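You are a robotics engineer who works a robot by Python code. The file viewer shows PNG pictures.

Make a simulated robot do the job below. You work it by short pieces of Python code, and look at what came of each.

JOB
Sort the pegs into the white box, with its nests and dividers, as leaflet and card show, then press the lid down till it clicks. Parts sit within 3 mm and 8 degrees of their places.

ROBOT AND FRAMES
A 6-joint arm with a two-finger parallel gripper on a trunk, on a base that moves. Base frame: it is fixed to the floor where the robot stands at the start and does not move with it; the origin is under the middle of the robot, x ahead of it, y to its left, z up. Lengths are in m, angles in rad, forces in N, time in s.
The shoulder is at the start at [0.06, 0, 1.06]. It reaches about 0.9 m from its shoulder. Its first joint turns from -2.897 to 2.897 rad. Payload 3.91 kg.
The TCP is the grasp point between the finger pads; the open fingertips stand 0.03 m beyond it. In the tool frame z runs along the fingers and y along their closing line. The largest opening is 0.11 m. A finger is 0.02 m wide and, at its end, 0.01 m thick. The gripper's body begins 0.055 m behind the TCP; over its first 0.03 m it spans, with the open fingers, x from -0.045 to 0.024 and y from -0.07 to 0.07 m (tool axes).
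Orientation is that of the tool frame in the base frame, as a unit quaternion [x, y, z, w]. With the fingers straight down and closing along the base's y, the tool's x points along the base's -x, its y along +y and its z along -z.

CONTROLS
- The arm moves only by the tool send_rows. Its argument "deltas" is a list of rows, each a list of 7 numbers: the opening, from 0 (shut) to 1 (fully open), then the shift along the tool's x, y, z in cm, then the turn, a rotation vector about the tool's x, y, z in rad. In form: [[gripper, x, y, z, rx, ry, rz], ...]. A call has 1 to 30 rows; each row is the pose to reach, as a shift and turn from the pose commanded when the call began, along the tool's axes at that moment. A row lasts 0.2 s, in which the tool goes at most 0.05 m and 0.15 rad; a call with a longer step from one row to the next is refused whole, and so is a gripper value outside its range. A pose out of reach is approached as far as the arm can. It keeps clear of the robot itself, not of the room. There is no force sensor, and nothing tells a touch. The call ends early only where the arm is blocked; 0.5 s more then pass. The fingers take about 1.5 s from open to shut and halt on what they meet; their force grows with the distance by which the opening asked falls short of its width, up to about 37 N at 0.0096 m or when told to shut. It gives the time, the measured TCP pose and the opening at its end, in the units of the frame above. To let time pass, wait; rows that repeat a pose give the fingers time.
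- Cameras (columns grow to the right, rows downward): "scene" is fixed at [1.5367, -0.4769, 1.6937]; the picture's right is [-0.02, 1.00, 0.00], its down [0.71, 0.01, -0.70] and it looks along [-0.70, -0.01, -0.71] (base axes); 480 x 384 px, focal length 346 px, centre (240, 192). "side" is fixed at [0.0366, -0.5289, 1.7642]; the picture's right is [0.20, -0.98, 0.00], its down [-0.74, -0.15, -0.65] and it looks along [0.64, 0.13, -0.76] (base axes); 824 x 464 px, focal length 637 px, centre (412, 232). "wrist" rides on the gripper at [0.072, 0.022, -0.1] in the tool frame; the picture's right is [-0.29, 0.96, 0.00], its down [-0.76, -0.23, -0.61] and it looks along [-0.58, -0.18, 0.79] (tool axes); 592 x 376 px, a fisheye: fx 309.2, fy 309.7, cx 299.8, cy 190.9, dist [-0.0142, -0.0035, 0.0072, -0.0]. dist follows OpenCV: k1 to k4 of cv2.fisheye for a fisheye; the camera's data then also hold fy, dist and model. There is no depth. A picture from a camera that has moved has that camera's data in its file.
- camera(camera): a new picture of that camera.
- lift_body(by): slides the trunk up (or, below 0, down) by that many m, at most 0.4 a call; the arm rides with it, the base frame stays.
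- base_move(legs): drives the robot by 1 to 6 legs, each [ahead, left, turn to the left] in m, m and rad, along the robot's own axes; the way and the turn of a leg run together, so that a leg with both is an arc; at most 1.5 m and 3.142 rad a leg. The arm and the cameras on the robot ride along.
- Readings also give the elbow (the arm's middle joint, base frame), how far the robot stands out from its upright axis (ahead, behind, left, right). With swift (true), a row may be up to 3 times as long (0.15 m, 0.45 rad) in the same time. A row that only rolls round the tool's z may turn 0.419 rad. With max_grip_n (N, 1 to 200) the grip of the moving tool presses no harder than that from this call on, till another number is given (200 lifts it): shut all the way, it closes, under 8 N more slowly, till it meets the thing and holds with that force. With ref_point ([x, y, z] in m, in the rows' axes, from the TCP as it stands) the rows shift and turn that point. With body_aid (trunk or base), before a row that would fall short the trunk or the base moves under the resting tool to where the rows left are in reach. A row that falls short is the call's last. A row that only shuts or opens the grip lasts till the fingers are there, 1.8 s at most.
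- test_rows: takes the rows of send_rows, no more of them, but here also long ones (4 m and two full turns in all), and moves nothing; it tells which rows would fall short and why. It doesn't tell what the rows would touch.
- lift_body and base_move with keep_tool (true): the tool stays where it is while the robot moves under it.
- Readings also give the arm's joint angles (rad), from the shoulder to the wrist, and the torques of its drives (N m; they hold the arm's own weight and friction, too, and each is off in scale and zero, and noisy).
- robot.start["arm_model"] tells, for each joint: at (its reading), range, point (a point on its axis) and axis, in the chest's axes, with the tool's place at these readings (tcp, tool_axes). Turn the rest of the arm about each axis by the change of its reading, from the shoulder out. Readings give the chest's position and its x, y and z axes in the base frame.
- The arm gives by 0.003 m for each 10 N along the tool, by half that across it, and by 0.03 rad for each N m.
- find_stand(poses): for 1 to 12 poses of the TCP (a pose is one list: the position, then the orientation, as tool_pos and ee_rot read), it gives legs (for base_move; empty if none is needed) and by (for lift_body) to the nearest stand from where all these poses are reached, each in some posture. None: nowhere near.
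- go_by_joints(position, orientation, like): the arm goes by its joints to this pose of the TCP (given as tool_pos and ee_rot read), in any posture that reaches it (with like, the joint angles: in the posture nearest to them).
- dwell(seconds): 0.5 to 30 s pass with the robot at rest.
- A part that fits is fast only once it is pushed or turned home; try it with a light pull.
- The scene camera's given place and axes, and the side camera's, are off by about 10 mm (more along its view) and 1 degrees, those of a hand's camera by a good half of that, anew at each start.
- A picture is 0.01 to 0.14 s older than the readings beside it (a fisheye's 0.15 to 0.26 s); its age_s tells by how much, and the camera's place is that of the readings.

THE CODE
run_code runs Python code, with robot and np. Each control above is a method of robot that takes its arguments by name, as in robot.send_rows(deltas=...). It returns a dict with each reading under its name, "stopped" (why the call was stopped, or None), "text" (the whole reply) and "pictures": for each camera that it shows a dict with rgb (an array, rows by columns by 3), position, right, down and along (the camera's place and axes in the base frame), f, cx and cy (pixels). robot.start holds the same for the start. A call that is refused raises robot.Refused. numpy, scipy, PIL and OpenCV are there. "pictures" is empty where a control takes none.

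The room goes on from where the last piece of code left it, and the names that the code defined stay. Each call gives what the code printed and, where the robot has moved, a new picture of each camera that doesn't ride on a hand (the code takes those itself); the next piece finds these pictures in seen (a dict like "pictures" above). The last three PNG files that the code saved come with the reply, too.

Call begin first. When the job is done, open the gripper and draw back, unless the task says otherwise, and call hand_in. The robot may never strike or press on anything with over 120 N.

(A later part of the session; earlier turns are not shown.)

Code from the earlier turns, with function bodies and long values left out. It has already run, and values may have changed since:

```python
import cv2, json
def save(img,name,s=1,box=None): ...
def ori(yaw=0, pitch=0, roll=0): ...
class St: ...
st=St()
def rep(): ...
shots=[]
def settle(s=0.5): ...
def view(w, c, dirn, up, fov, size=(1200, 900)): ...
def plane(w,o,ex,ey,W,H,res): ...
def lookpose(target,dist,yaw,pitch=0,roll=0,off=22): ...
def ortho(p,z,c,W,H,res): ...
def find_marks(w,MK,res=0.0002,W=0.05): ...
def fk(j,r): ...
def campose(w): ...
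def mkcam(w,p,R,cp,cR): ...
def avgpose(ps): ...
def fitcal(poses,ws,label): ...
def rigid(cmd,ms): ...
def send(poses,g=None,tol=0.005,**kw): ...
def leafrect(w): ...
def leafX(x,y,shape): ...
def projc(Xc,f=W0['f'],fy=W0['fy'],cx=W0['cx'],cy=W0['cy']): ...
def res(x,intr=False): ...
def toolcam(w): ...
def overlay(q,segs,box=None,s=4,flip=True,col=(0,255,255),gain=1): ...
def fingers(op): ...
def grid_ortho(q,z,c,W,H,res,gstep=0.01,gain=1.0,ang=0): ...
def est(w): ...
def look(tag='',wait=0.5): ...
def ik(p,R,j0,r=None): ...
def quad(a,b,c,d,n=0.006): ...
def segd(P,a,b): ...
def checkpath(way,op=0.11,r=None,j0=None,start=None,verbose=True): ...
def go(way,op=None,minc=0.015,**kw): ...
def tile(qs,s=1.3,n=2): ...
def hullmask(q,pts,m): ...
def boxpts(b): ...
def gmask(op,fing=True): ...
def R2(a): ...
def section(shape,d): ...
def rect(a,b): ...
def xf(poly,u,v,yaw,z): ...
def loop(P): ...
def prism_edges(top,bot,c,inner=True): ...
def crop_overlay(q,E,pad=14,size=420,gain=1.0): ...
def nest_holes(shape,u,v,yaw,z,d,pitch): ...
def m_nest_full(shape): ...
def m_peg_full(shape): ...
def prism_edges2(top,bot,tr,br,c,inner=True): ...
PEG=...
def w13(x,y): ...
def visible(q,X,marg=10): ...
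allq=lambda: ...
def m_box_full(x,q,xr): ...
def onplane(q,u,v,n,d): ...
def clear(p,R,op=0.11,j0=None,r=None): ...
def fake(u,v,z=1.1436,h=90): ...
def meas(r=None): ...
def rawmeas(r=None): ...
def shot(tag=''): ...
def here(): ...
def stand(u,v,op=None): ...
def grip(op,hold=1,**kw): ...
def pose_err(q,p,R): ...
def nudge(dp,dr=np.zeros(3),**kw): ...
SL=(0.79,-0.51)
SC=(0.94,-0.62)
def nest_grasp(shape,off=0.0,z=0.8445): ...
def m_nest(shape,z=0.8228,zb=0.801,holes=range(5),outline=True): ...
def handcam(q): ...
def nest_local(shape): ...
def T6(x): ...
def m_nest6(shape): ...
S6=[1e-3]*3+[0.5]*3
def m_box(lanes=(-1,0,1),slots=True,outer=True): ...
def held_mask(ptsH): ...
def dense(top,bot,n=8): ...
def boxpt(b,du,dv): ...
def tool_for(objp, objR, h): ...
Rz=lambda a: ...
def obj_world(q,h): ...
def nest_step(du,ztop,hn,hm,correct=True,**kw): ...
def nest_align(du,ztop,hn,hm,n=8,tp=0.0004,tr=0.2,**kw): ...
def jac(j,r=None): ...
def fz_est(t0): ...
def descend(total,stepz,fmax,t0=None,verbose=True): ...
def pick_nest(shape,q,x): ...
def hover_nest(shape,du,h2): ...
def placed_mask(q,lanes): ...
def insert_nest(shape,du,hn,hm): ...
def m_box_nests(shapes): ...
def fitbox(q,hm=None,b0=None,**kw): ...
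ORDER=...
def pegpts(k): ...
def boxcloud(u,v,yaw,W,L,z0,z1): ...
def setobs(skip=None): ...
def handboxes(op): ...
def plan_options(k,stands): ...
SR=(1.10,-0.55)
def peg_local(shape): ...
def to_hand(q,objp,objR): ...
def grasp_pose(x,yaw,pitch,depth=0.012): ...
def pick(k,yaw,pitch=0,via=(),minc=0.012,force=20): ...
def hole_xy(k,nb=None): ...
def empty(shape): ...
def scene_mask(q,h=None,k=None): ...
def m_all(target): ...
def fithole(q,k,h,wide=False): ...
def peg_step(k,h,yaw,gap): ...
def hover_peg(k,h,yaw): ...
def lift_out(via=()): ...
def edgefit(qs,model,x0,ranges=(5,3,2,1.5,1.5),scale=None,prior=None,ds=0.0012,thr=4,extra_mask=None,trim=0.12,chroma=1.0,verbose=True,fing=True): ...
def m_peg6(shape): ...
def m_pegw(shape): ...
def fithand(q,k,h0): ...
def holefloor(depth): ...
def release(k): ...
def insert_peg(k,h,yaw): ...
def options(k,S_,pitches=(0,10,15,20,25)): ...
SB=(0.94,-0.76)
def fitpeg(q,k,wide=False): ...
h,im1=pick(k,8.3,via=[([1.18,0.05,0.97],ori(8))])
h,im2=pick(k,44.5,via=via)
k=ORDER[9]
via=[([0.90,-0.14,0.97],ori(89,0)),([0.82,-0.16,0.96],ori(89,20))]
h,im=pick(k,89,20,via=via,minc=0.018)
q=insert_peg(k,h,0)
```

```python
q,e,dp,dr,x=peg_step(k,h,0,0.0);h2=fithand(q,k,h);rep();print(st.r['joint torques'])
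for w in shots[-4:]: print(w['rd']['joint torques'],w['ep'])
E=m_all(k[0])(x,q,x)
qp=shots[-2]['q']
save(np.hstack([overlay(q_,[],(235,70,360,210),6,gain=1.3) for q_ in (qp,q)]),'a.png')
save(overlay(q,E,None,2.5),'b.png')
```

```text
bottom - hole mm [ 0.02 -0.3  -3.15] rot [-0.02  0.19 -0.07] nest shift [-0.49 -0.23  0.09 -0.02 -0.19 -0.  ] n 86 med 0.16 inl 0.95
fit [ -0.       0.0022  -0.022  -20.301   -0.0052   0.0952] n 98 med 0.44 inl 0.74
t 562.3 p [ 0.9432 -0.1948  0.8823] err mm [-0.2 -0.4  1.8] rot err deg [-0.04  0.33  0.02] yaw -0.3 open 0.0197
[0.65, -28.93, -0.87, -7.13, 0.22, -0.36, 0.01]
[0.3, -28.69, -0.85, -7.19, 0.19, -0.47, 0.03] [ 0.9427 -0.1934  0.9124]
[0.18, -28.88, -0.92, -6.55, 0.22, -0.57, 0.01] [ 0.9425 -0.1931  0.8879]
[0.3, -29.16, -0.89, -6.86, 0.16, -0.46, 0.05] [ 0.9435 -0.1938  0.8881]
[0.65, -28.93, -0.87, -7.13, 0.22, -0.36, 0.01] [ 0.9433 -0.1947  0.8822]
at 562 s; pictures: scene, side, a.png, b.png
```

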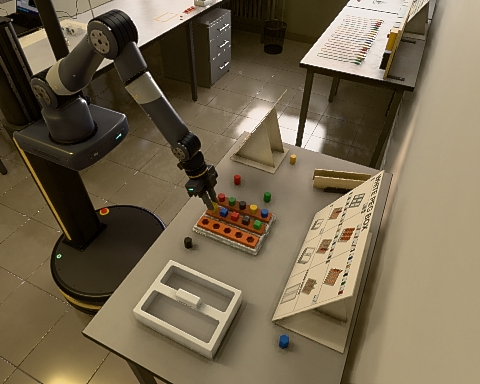

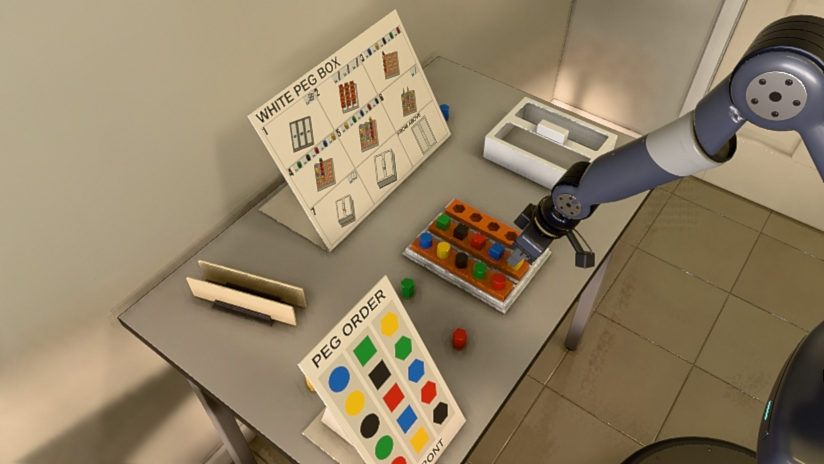

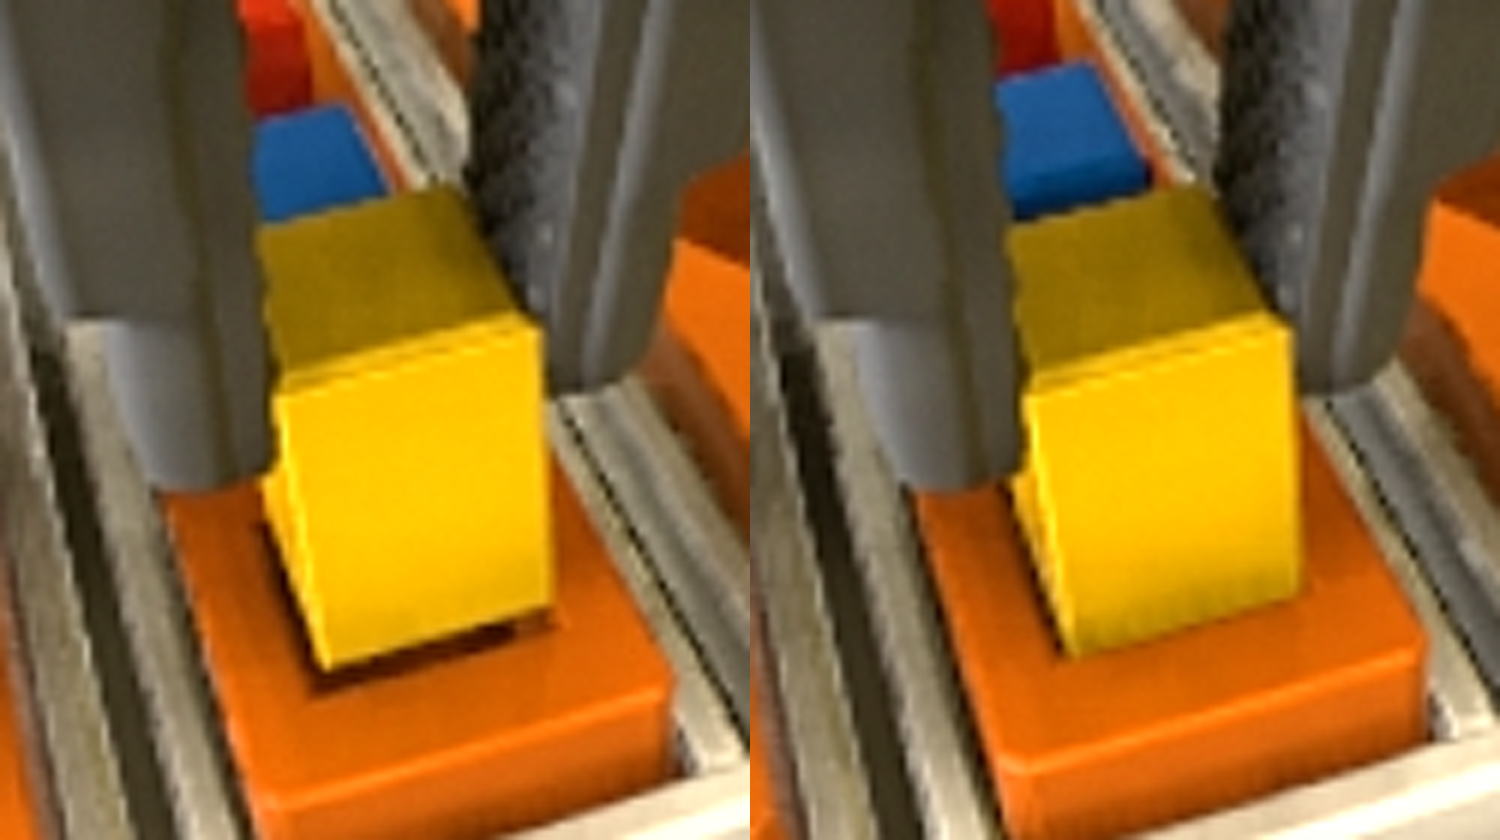

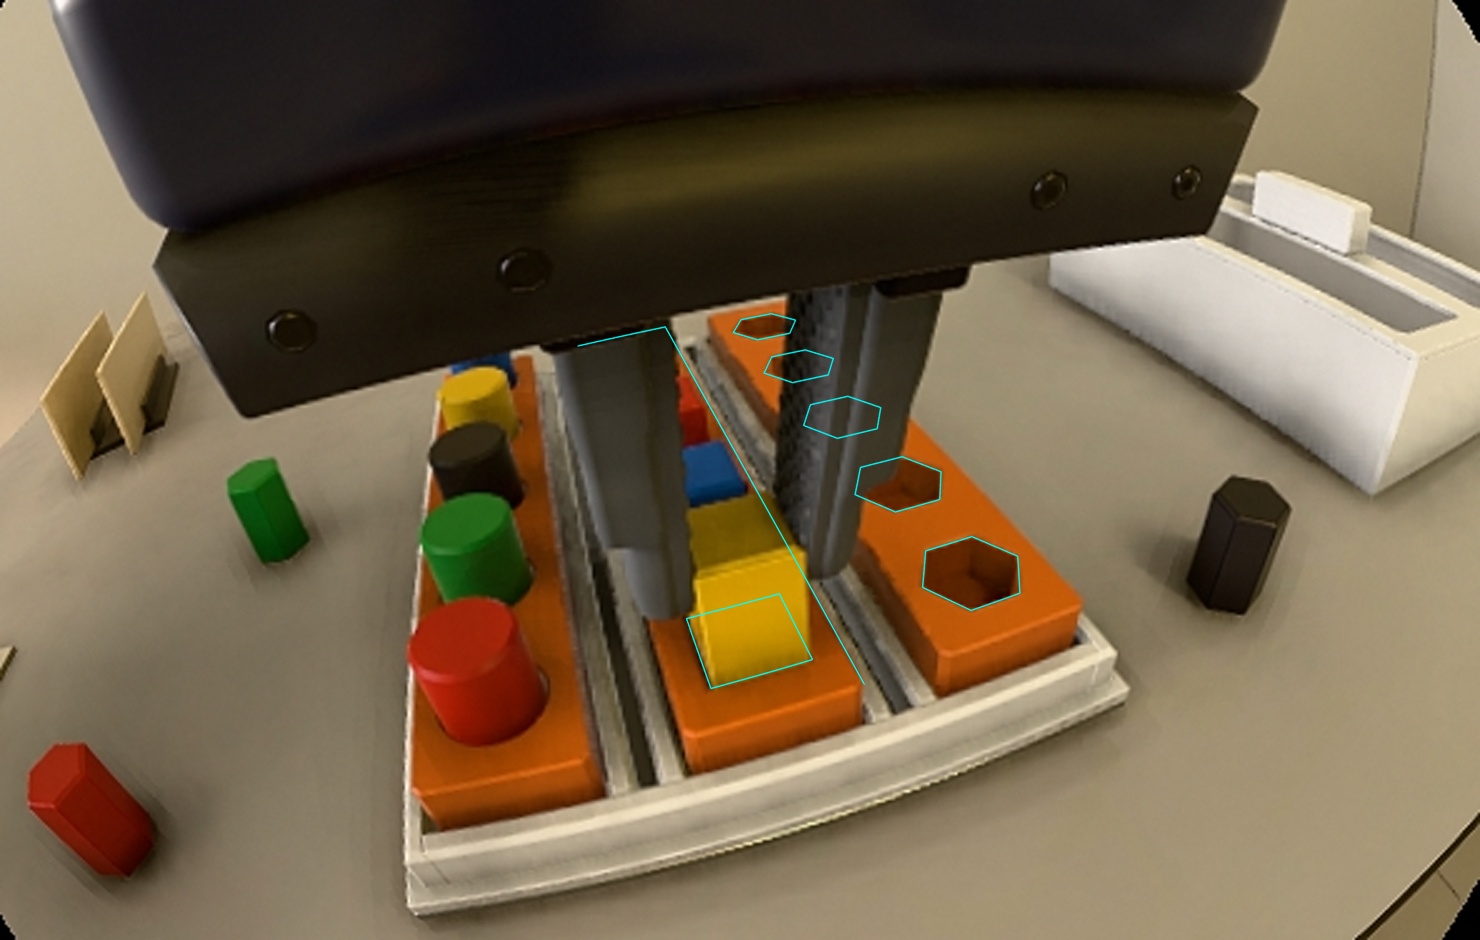

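```python
t0=shots[-2]['rd']['joint torques']
nudge([0,0.0003,-0.001])
f,d=descend(0.016,0.0015,7,t0)
q,e,dp,dr,x=peg_step(k,h,0,-0.014)
assert f>6 and abs(e[2]+0.014)<0.0018
release(k);q=look();save(q['rgb'][::-1,::-1],'b.png',2)
go([(np.array([st.p[0],st.p[1],0.96]),st.R),([0.94,-0.19,0.98],ori(0))],g=0.037/0.11)
options(ORDER[10],SL,(0,-8,8));options(ORDER[10],(0.77,-0.50),(0,))
options(ORDER[12],(1.12,-0.51),(0,10,15,20,25))
```

```text
z 0.8798 lag 1.8 mm  F 0.5 [0.5, -28.91, -0.88, -6.65, 0.18, -0.46, 0.03]
   z 0.8788 lag 2.2 mm  F 0.3 [0.61, -29.02, -0.76, -6.74, 0.14, -0.48, 0.04]
   z 0.8774 lag 2.3 mm  F 0.1 [0.5, -29.17, -0.9, -6.7, 0.11, -0.5, 0.05]
   z 0.8756 lag 2.1 mm  F 0.3 [0.38, -29.05, -0.89, -6.67, 0.08, -0.52, 0.06]
   z 0.8736 lag 1.5 mm  F -0.1 [0.55, -29.3, -0.76, -6.74, 0.14, -0.52, 0.05]
   z 0.8728 lag 2.2 mm  F 0.2 [0.49, -29.08, -0.9, -6.68, 0.13, -0.57, 0.05]
   z 0.8722 lag 3.2 mm  F 4.6 [0.65, -26.43, -0.81, -6.13, 0.25, -0.47, 0.0]
   z 0.8716 lag 4.0 mm  F 8.3 [0.5, -24.31, -0.91, -5.43, 0.2, -0.32, 0.0]
   bottom - hole mm [  0.04   0.   -13.68] rot [0.09 0.2  0.01] nest shift [-0.35  0.29  0.02 -0.15 -0.22  0.  ] n 79 med 0.14 inl 0.99
clearance 0.115 ('hex black', 'tips') min|j5| 0.35 min j3 1.16 ik err 0.0000 end j [-0.    0.94  0.    1.16  0.    1.03  0.  ]
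t 572.8 p [ 0.9397 -0.1899  0.9815] err mm [-0.3  0.1  1.5] rot err deg [ 0.25 -0.03 -0.22] yaw -0.2 open 0.037
('hex', 'yellow') (0.79, -0.51) yaw -140 pitch 0 0.022 ('base', 'tips') [-0.52  1.06  0.    1.47  0.    0.62  2.97] 0.0
('hex', 'yellow') (0.79, -0.51) yaw -140 pitch 8 0.024 ('base', 'tips') [-0.53  1.11  0.    1.34 -0.03  0.83  3.  ] 0.0
('hex', 'yellow') (0.79, -0.51) yaw -80 pitch 0 0.02 ('base', 'tips') [-0.52  1.06  0.    1.47  0.    0.61  1.92] 0.0
('hex', 'yellow') (0.79, -0.51) yaw -80 pitch -8 0.021 ('base', 'tips') [-0.45  1.05  0.    1.5   0.25  0.56  1.64] 0.0
('hex', 'yellow') (0.79, -0.51) yaw -80 pitch 8 0.017 ('card', 'forearm') [-0.58  1.08  0.    1.42 -0.2   0.71  2.14] 0.0
('hex', 'yellow') (0.79, -0.51) yaw 100 pitch 0 0.02 ('base', 'tips') [-0.52  1.06  0.    1.46  0.    0.62 -1.22] 0.0
('hex', 'yellow') (0.79, -0.51) yaw 100 pitch -8 0.018 ('card', 'forearm') [-0.58  1.08  0.    1.42 -0.2   0.71 -1.01] 0.0
('hex', 'yellow') (0.79, -0.51) yaw 100 pitch 8 0.022 ('base', 'tips') [-0.45  1.05  0.    1.5   0.25  0.57 -1.5 ] 0.0
('hex', 'yellow') (0.79, -0.51) yaw 160 pitch 0 0.023 ('card', 'forearm') [-0.52  1.06  0.    1.46  0.    0.62 -2.27] 0.0
('hex', 'yellow') (0.79, -0.51) yaw 160 pitch 8 0.029 ('base', 'tips') [-0.47  1.09  0.    1.38  0.15  0.77 -2.43] 0.0
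('hex', 'yellow') (0.77, -0.5) yaw -140 pitch 0 0.022 ('base', 'tips') [-0.49  1.04  0.    1.54  0.    0.57  2.94] 0.0
('hex', 'yellow') (0.77, -0.5) yaw -80 pitch 0 0.02 ('base', 'tips') [-0.49  1.04  0.    1.54  0.    0.57  1.89] 0.0
('hex', 'yellow') (0.77, -0.5) yaw 100 pitch 0 0.02 ('base', 'tips') [-0.49  1.04  0.    1.53  0.    0.57 -1.25] 0.0
('hex', 'yellow') (0.77, -0.5) yaw 160 pitch 0 0.025 ('card', 'forearm') [-0.49  1.04  0.    1.53  0.    0.57 -2.3 ] 0.0
('hex', 'blue') (1.12, -0.51) yaw 48 pitch 15 0.013 ('leaflet', 'motor') [ 0.28  1.33  0.    0.82  0.3   0.9  -1.29] 0.0
('hex', 'blue') (1.12, -0.51) yaw 48 pitch 20 0.015 ('leaflet', 'tips') [ 0.31  1.32  0.    0.86  0.42  0.86 -1.41] 0.0
('hex', 'blue') (1.12, -0.51) yaw 48 pitch 25 0.015 ('leaflet', 'tips') [ 0.33  1.32  0.    0.89  0.56  0.83 -1.53] 0.0
('hex', 'blue') (1.12, -0.51) yaw 108 pitch 15 0.006 ('leaflet', 'motor') [ 0.27  1.54  0.    0.36  0.22  1.4  -2.21] 0.0
('hex', 'blue') (1.12, -0.51) yaw 108 pitch 20 0.014 ('leaflet', 'motor') [ 0.29  1.61  0.    0.22  0.29  1.52 -2.22] 0.0
('hex', 'blue') (1.12, -0.51) yaw 108 pitch 25 0.022 ('leaflet', 'motor') [ 0.32  1.74  0.   -0.03  0.35  1.69 -2.2 ] 0.0
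at 573 s; pictures: scene, side, b.png
```

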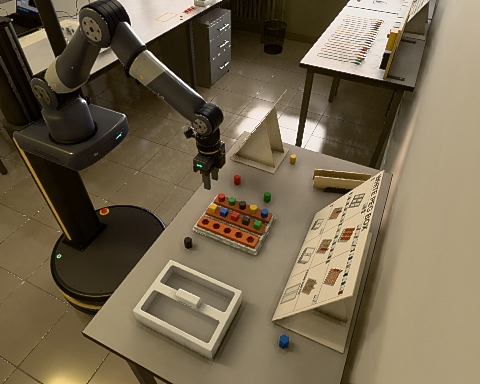

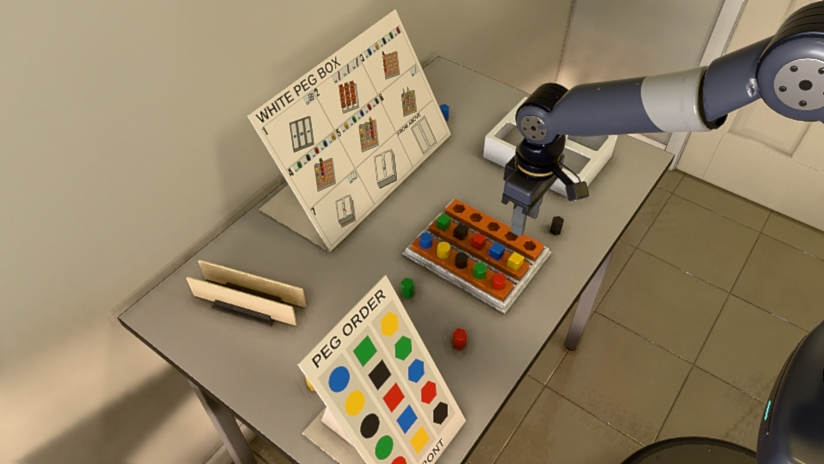

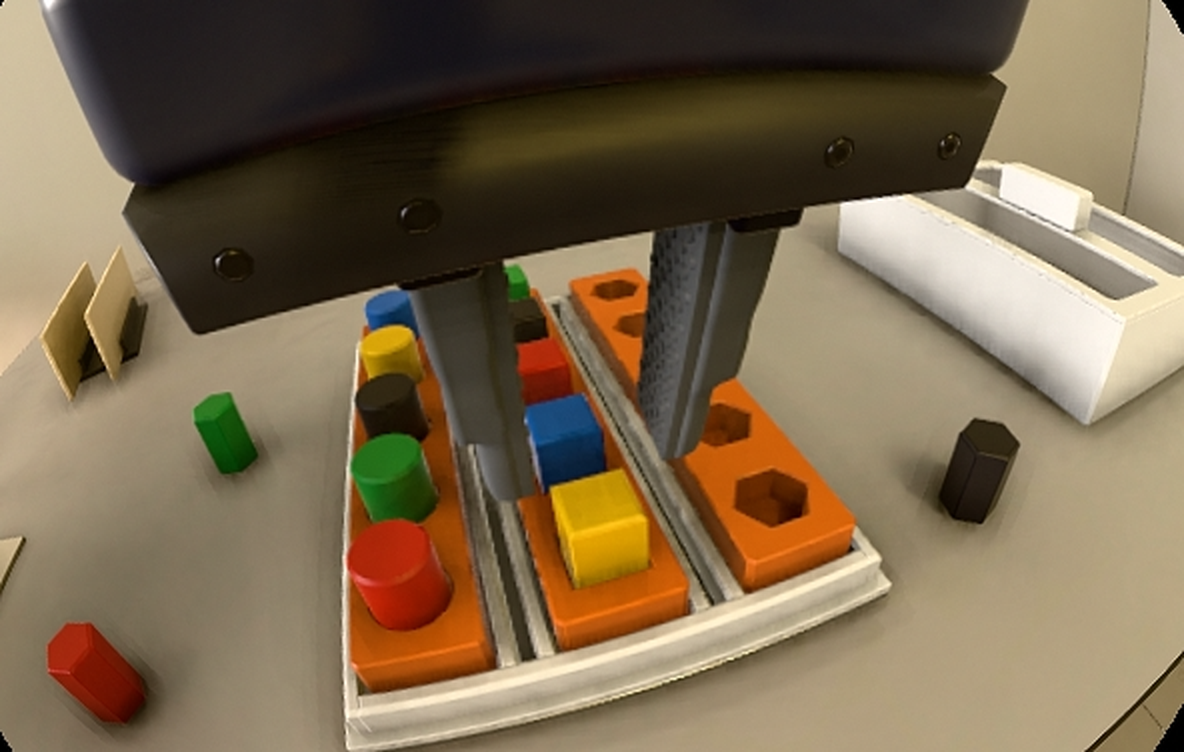

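```python
OPG=0.037
stand(0.94,-0.66)
go([([0.96,-0.22,0.98],ori(0))])
SL=(0.78,-0.505);stand(*SL)
k=ORDER[10]
via=[([0.82,-0.04,0.97],ori(60)),([0.72,0.01,0.97],ori(100)),([0.57,0.0,0.96],ori(100))]
h,im=pick(k,100,0,via=via,minc=0.017);save(im,'a.png')
lift_out(via[::-1]+[([0.84,-0.06,0.97],ori(30))])
stand(*SC)
q=insert_peg(k,h,30);save(q['rgb'][::-1,::-1],'b.png',2)
```

```text
base T [ 0.9398 -0.6597  1.1443] heading T 89.87514516911146 stopped None
clearance 0.144 ('hex black', 'tips') min|j5| 0.71 min j3 1.26 ik err 0.0000 end j [ 0.05  0.61  0.    1.82  0.    0.71 -0.05]
t 575.9 p [ 0.9603 -0.22    0.9799] err mm [ 0.3  0.  -0.1] rot err deg [ 0.04 -0.25  0.23] yaw 0.2 open 0.037
base T [ 0.781  -0.5063  1.1448] heading T 89.86476234795649 stopped None
clearance 0.020 ('base', 'tips') min|j5| 0.60 min j3 1.41 ik err 0.0000 end j [-0.51  1.05  0.    1.49  0.    0.6  -1.24]
peg [ 0.5554 -0.0392 39.4434  0.0001] n 136 med 0.24 inl 0.97
peg [ 0.555  -0.0395 41.0696  0.0002] n 136 med 0.25 inl 0.99
peg [ 0.5557 -0.0389 42.7595  0.0003] n 136 med 0.19 inl 0.94
before closing, peg in hand [-0.0007 -0.0009 -0.0183  0.0587  0.1573  2.5898]
opening 0.021
fit [-0.0004 -0.0014 -0.0183  0.1799 -0.0072  0.0035] n 75 med 0.26 inl 0.84
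clearance 0.022 ('card', 'body') min|j5| 0.67 min j3 1.42 ik err 0.0000 end j [ 0.15  0.65  0.    1.79  0.    0.7  -0.68]
t 599.7 p [ 0.8397 -0.0599  0.9696] err mm [-0.3  0.1 -0.4] rot err deg [-0.28  0.    0.28] yaw 30.3 open 0.021
base T [ 0.9404 -0.6193  1.1451] heading T 89.95718212413429 stopped None
clearance 0.123 ('hex black', 'tips') min|j5| 0.72 min j3 1.22 ik err 0.0000 end j [ 0.11  1.05  0.    1.22 -0.    0.87 -0.63]
t 603.9 p [ 0.9994 -0.0235  0.908 ] err mm [0.2 0.3 0.4] rot err deg [0.29 0.1  0.14] yaw 29.9 open 0.021
fit [-0.0006 -0.0032 -0.0183  0.2303  0.0016  0.0066] n 79 med 0.20 inl 0.80
Traceback (most recent call last):
  File "code54", line 11, in <module>
    q=insert_peg(k,h,30);save(q['rgb'][::-1,::-1],'b.png',2)
  File "code45", line 3, in insert_peg
    q,h,e,x=hover_peg(k,h,yaw)
            ~~~~~~~~~^^^^^^^^^
  File "code39", line 45, in hover_peg
    assert np.abs(h2[:3]-h[:3]).max()<0.0015,'peg slipped'
           ^^^^^^^^^^^^^^^^^^^^^^^^^^^^^^^^^
AssertionError: peg slipped
at 604 s; pictures: scene, side, a.png
```

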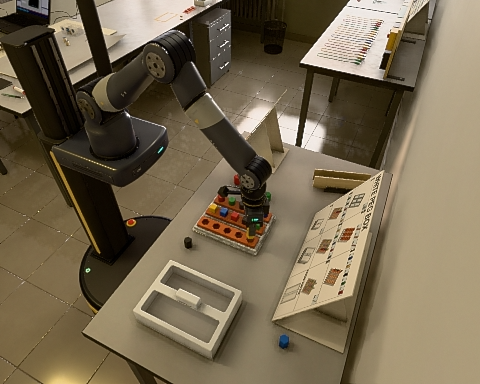

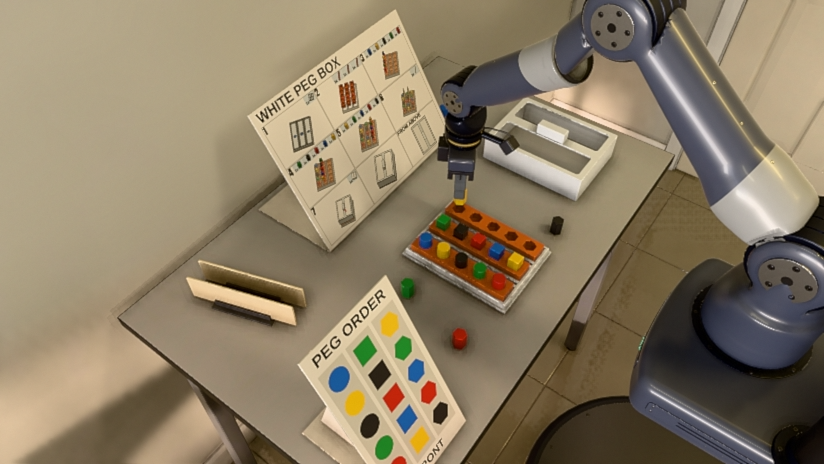

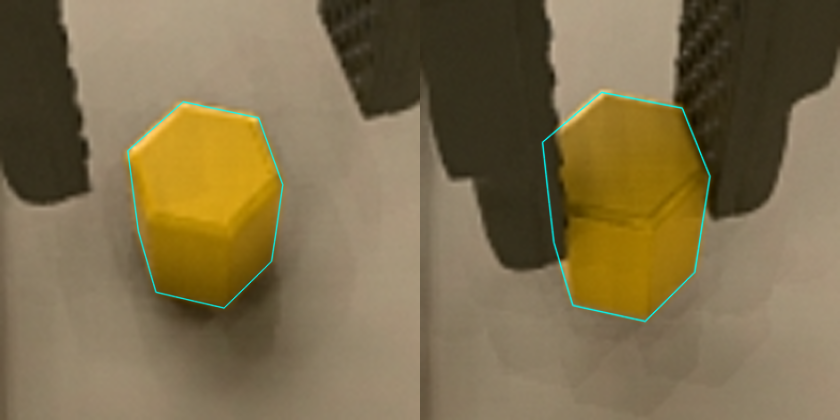

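```python
qa,qb=shots[-2]['q'],shots[-1]['q']
h2=fithand(qb,k,h)
def raw(q_): return cv2.resize(q_['rgb'][95:205,240:350][::-1,::-1],(700,700),interpolation=cv2.INTER_CUBIC)
save(np.vstack([np.hstack([raw(qa),raw(qb)]),np.hstack([overlay(handcam(qb),m_peg6(k[0])(h_,handcam(qb),h_),(240,95,350,205),700/110) for h_ in (h,h2)])]),'a.png')
```

```text
fit [-0.0006 -0.0032 -0.0183  0.2303  0.0016  0.0066] n 79 med 0.20 inl 0.80
at 604 s; pictures: a.png
```

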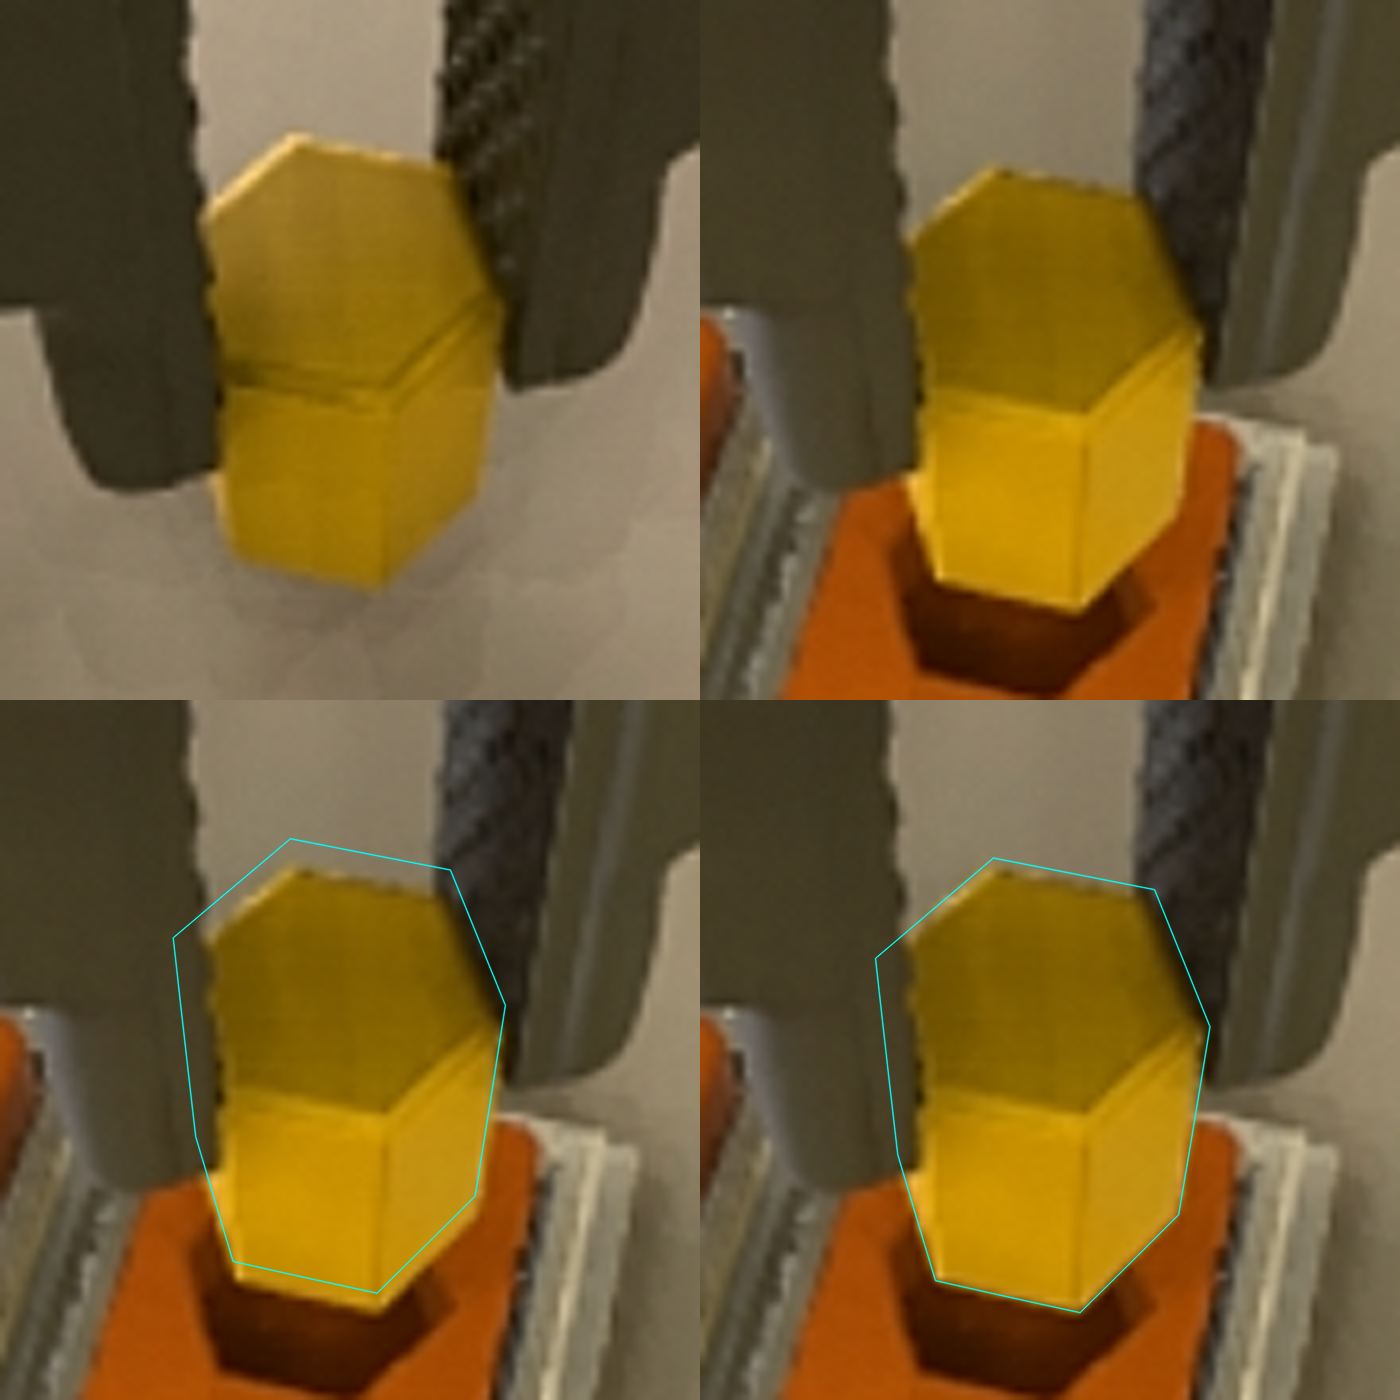

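```python
def fithand_free(q,k,h0):
    return edgefit([handcam(q)],m_peg6(k[0]),h0,scale=S6,ranges=(6,4,2.5,1.5,1.5),prior=[0.0001,0.001,0.002,0.15,0.03,0.03 if k[0]=='round' else 0.1],ds=0.0008)
print(fithand_free(qa,k,h));hb=fithand_free(qb,k,h+[0,0,-0.003,0,0,0])
print(grip(0.0,max_grip_n=35))
q=look();hc=fithand_free(q,k,hb)
q=look(wait=2);hd=fithand_free(q,k,hc)
save(np.hstack([overlay(handcam(q),m_peg6(k[0])(h_,handcam(q),h_),(240,95,350,205),700/110) for h_ in (hb,hd)]),'a.png')
```

```text
fit [-0.0002 -0.001  -0.0193  0.2778 -0.0155  0.0072] n 76 med 0.26 inl 0.87
[-0.0002 -0.001  -0.0193  0.2778 -0.0155  0.0072]
fit [-0.0003 -0.0022 -0.0212  0.2219 -0.0065  0.0071] n 85 med 0.22 inl 0.95
0.0207
fit [-0.0003 -0.0023 -0.0211  0.2805 -0.004   0.0079] n 85 med 0.21 inl 0.99
fit [-0.0003 -0.0022 -0.0212  0.3345 -0.0015  0.0096] n 85 med 0.24 inl 0.98
at 607 s; pictures: scene, side, a.png
```

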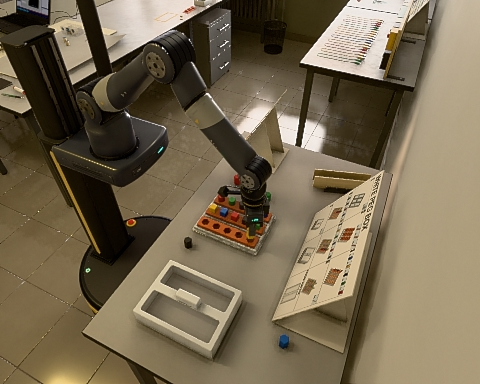

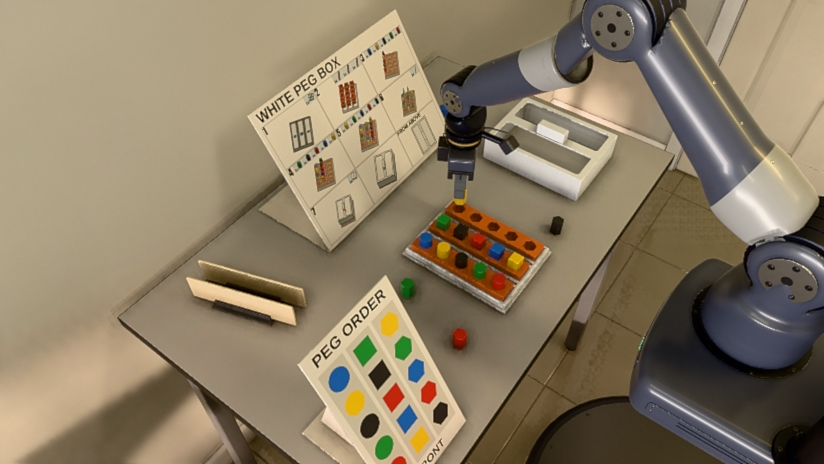

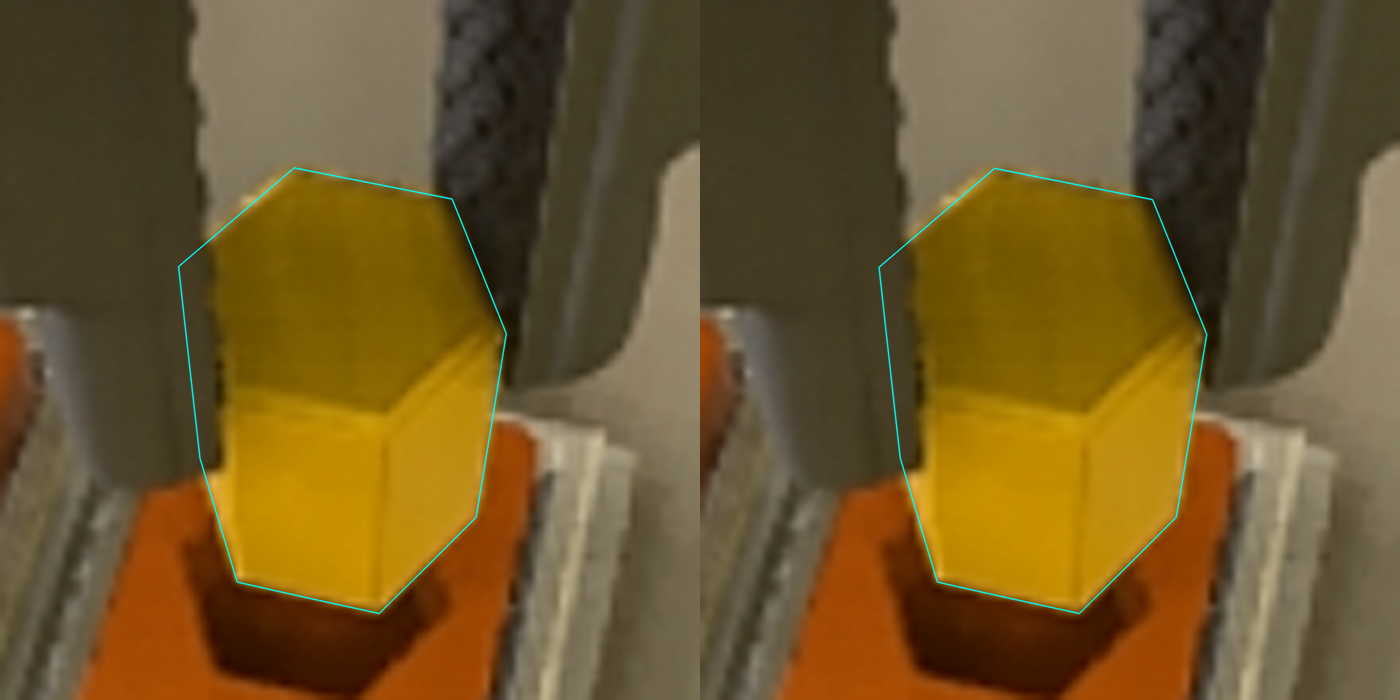

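```python
h=hd.copy();h[1]+=0.0002;h[2]-=0.0004
def insert_peg(k,h,yaw,ztol=0.0018):
    q,h,e,x=hover_peg(k,h,yaw);st.h=h
    t0=st.r['joint torques'];st.t0=t0
    left=0.013
    while left>1e-6:
        f,d=descend(left,0.002,4.5,t0,verbose=False);left-=d
        if f>4.5:
            settle(0.5);f=fz_est(t0);print('   touch after %.3f, force at rest %.1f'%(0.013-left,f))
            if f>4.5: raise RuntimeError('early contact')
    f,d=descend(0.009,0.0015,6,t0,verbose=False)
    q,e,dp,dr,x=peg_step(k,h,yaw,-0.014);print('   force %.1f'%f)
    assert f>6 and abs(e[2]+0.014)<ztol,'not at the floor'
    release(k)
    q=look();go([(np.array([st.p[0],st.p[1],0.96]),st.R)],g=OPG/0.11)
    return q
q=insert_peg(k,h,30,0.0025);save(q['rgb'][::-1,::-1],'b.png',2)
```

```text
clearance 0.148 ('leaflet', 'tips') min|j5| 0.88 min j3 1.22 ik err 0.0000 end j [ 0.11  1.05  0.    1.22 -0.    0.88 -0.63]
t 609.0 p [ 0.9997 -0.0229  0.9114] err mm [0.9 0.4 0.5] rot err deg [0.29 0.1  0.2 ] yaw 30.0 open 0.0207
fit [-0.0003 -0.0021 -0.0216  0.3399  0.      0.0121] n 85 med 0.18 inl 0.96
   bottom - hole mm [ 1.36  0.8  23.73] rot [0.18 0.14 0.17] nest shift [-1.39 -0.38  0.01  0.32  0.    0.  ] n 119 med 0.27 inl 0.84
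   bottom - hole mm [-0.21  0.64  3.01] rot [-0.24 -0.1   0.25] nest shift [-0.42 -0.03 -0.13  0.26  0.    0.  ] n 96 med 0.28 inl 0.75
   bottom - hole mm [-0.67  0.14  2.57] rot [ 0.08  0.14 -0.15] nest shift [-1.23 -0.78 -0.17  0.45  0.    0.  ] n 88 med 0.31 inl 0.70
   bottom - hole mm [-0.26  0.26  2.95] rot [ 0.11  0.14 -0.26] nest shift [-1.07 -0.41 -0.1   0.41  0.    0.  ] n 90 med 0.25 inl 0.73
   touch after 0.006, force at rest 4.5
Traceback (most recent call last):
  File "code57", line 18, in <module>
    q=insert_peg(k,h,30,0.0025);save(q['rgb'][::-1,::-1],'b.png',2)
  File "code57", line 11, in insert_peg
    if f>4.5: raise RuntimeError('early contact')
              ^^^^^^^^^^^^^^^^^^^^^^^^^^^^^^^^^^^
RuntimeError: early contact
at 616 s; pictures: scene, side
```

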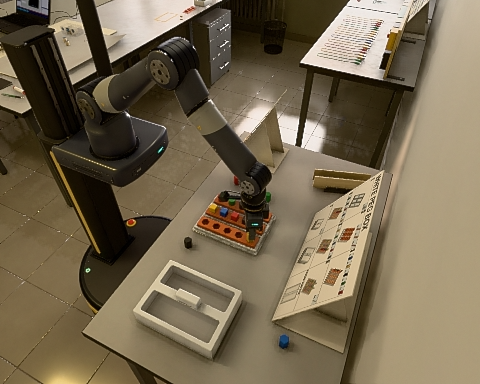

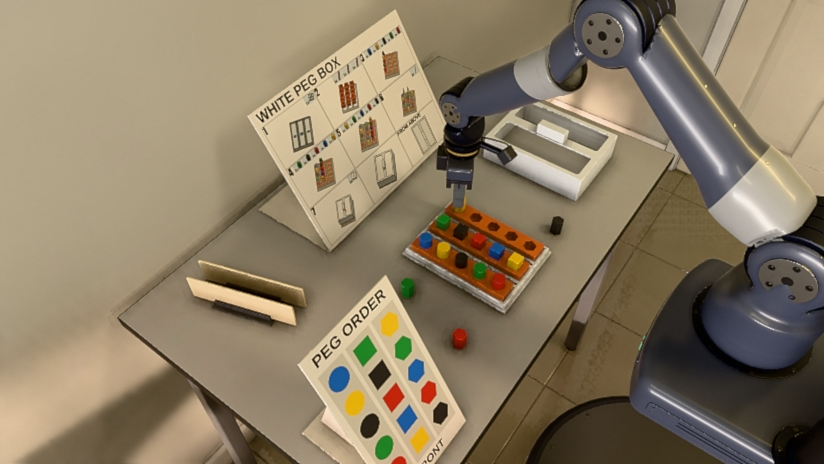

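```python
h=st.h
q,e,dp,dr,x=peg_step(k,h,30,0.0);h2=fithand_free(q,k,h);rep();print(st.r['joint torques'],st.t0,fz_est(st.t0))
qp=shots[-2]['q']
save(np.hstack([overlay(q_,[],(235,70,360,210),6,gain=1.3) for q_ in (qp,q)]),'a.png')
save(overlay(q,m_all(k[0])(x,q,x),(120,0,470,230),4.5),'b.png')
```

```text
bottom - hole mm [ 0.15  0.4  -0.82] rot [ 0.15  0.15 -0.22] nest shift [-1.23 -0.16 -0.09  0.54  0.    0.  ] n 91 med 0.29 inl 0.75
fit [-0.0003 -0.0021 -0.0213  0.3819  0.0007  0.0119] n 85 med 0.22 inl 0.94
t 616.2 p [ 0.9978 -0.0233  0.8868] err mm [-0.2  0.9  2.5] rot err deg [ 0.22  0.27 -0.15] yaw 29.5 open 0.0207
[0.63, -28.83, -0.86, -7.12, 0.09, -0.22, 0.04] [0.39, -31.33, -0.94, -7.7, 0.17, 0.06, 0.03] 4.313406522193126
at 616 s; pictures: scene, side, a.png, b.png
```

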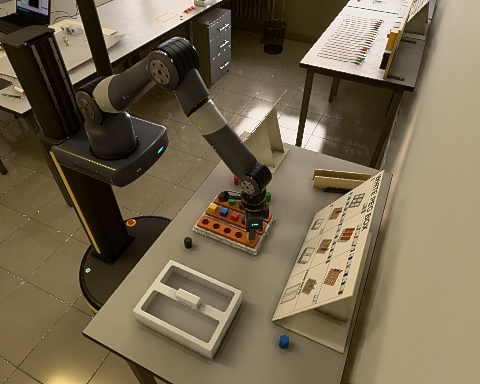

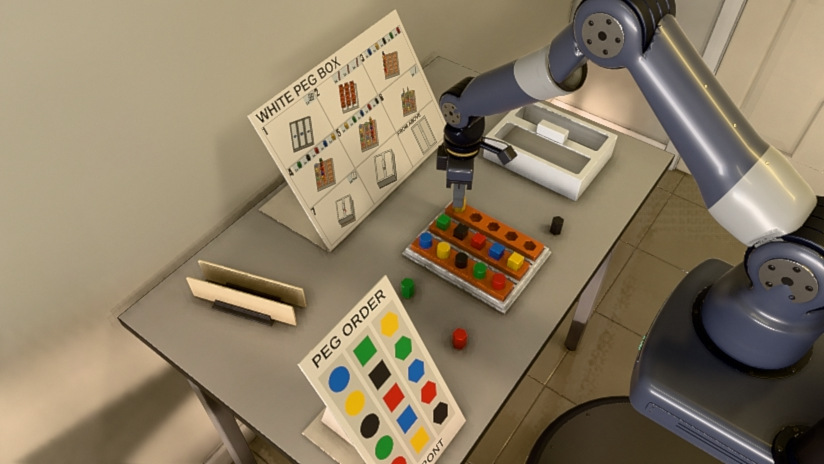

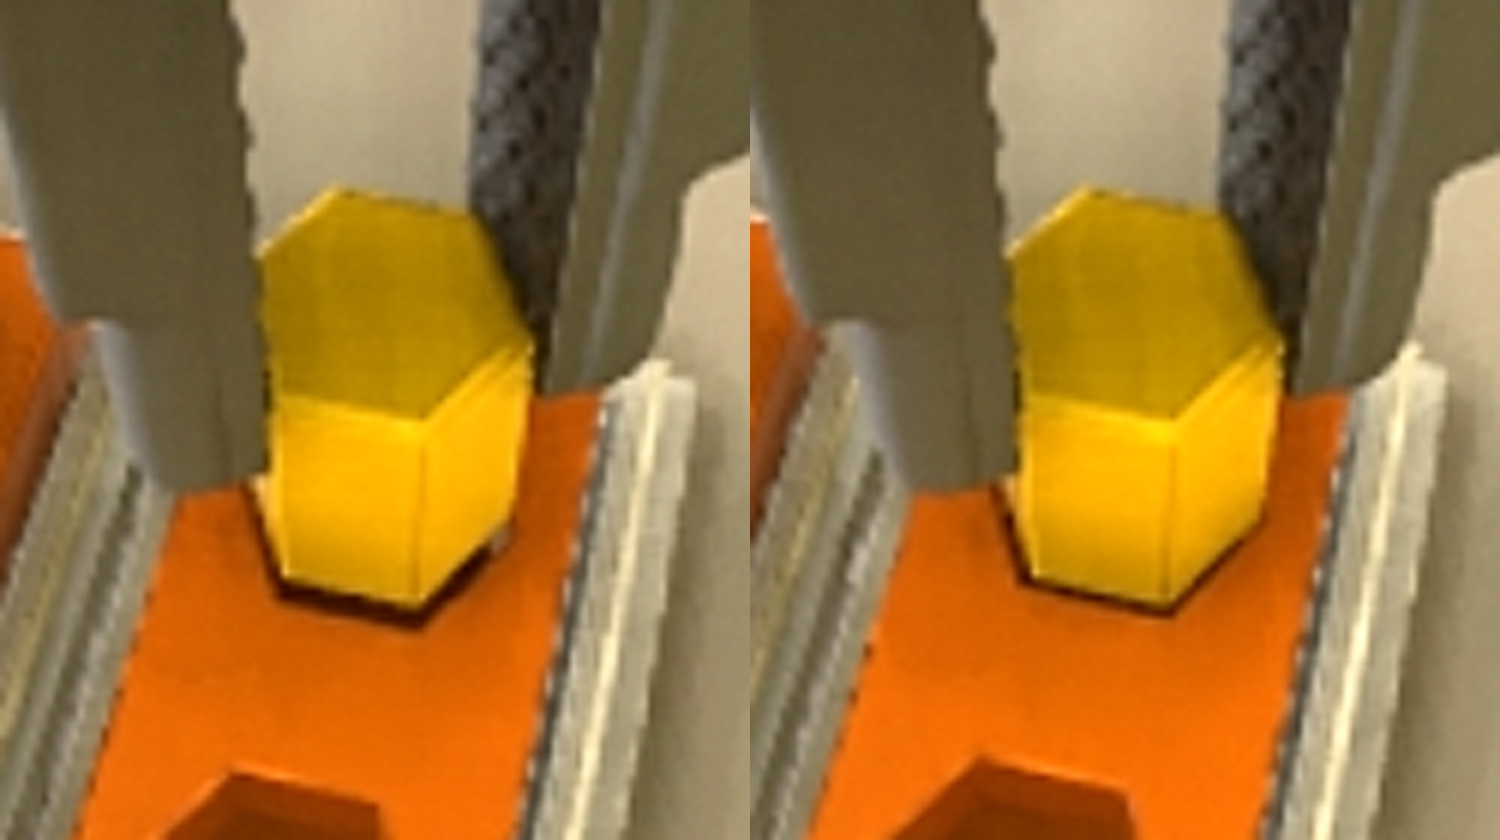

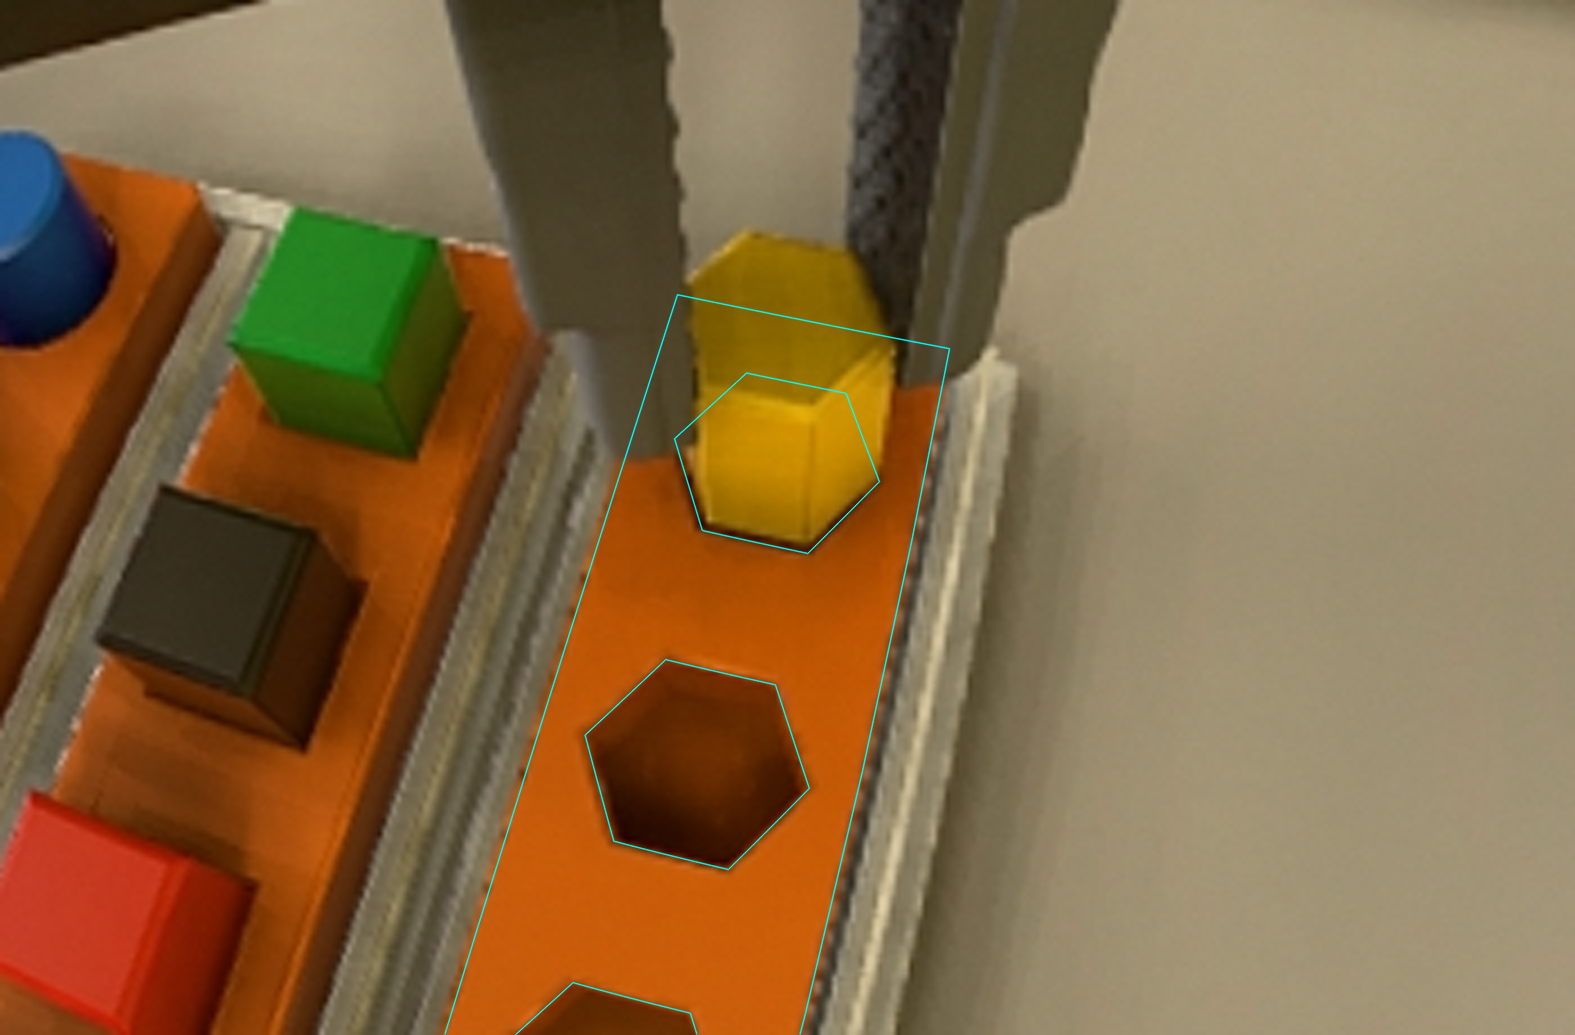

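```python
nudge([0,0,0.001]);nudge([-0.0001,-0.0007,0])
nudge([0,0,-0.0015]);settle(0.5);print(fz_est(st.t0))
q,e,dp,dr,x=peg_step(k,h,30,0.0);rep()
save(overlay(q,[],(235,70,360,210),6,gain=1.3),'a.png')
```

```text
0.2729636234914193
   bottom - hole mm [-0.1  -0.27 -3.24] rot [ 0.16  0.12 -0.15] nest shift [-0.98 -0.35 -0.15  0.59  0.    0.  ] n 92 med 0.27 inl 0.67
t 618.5 p [ 0.9978 -0.024   0.8843] err mm [-0.1  0.9  0.5] rot err deg [ 0.23  0.23 -0.15] yaw 29.5 open 0.0207
at 619 s; pictures: scene, side, a.png
```

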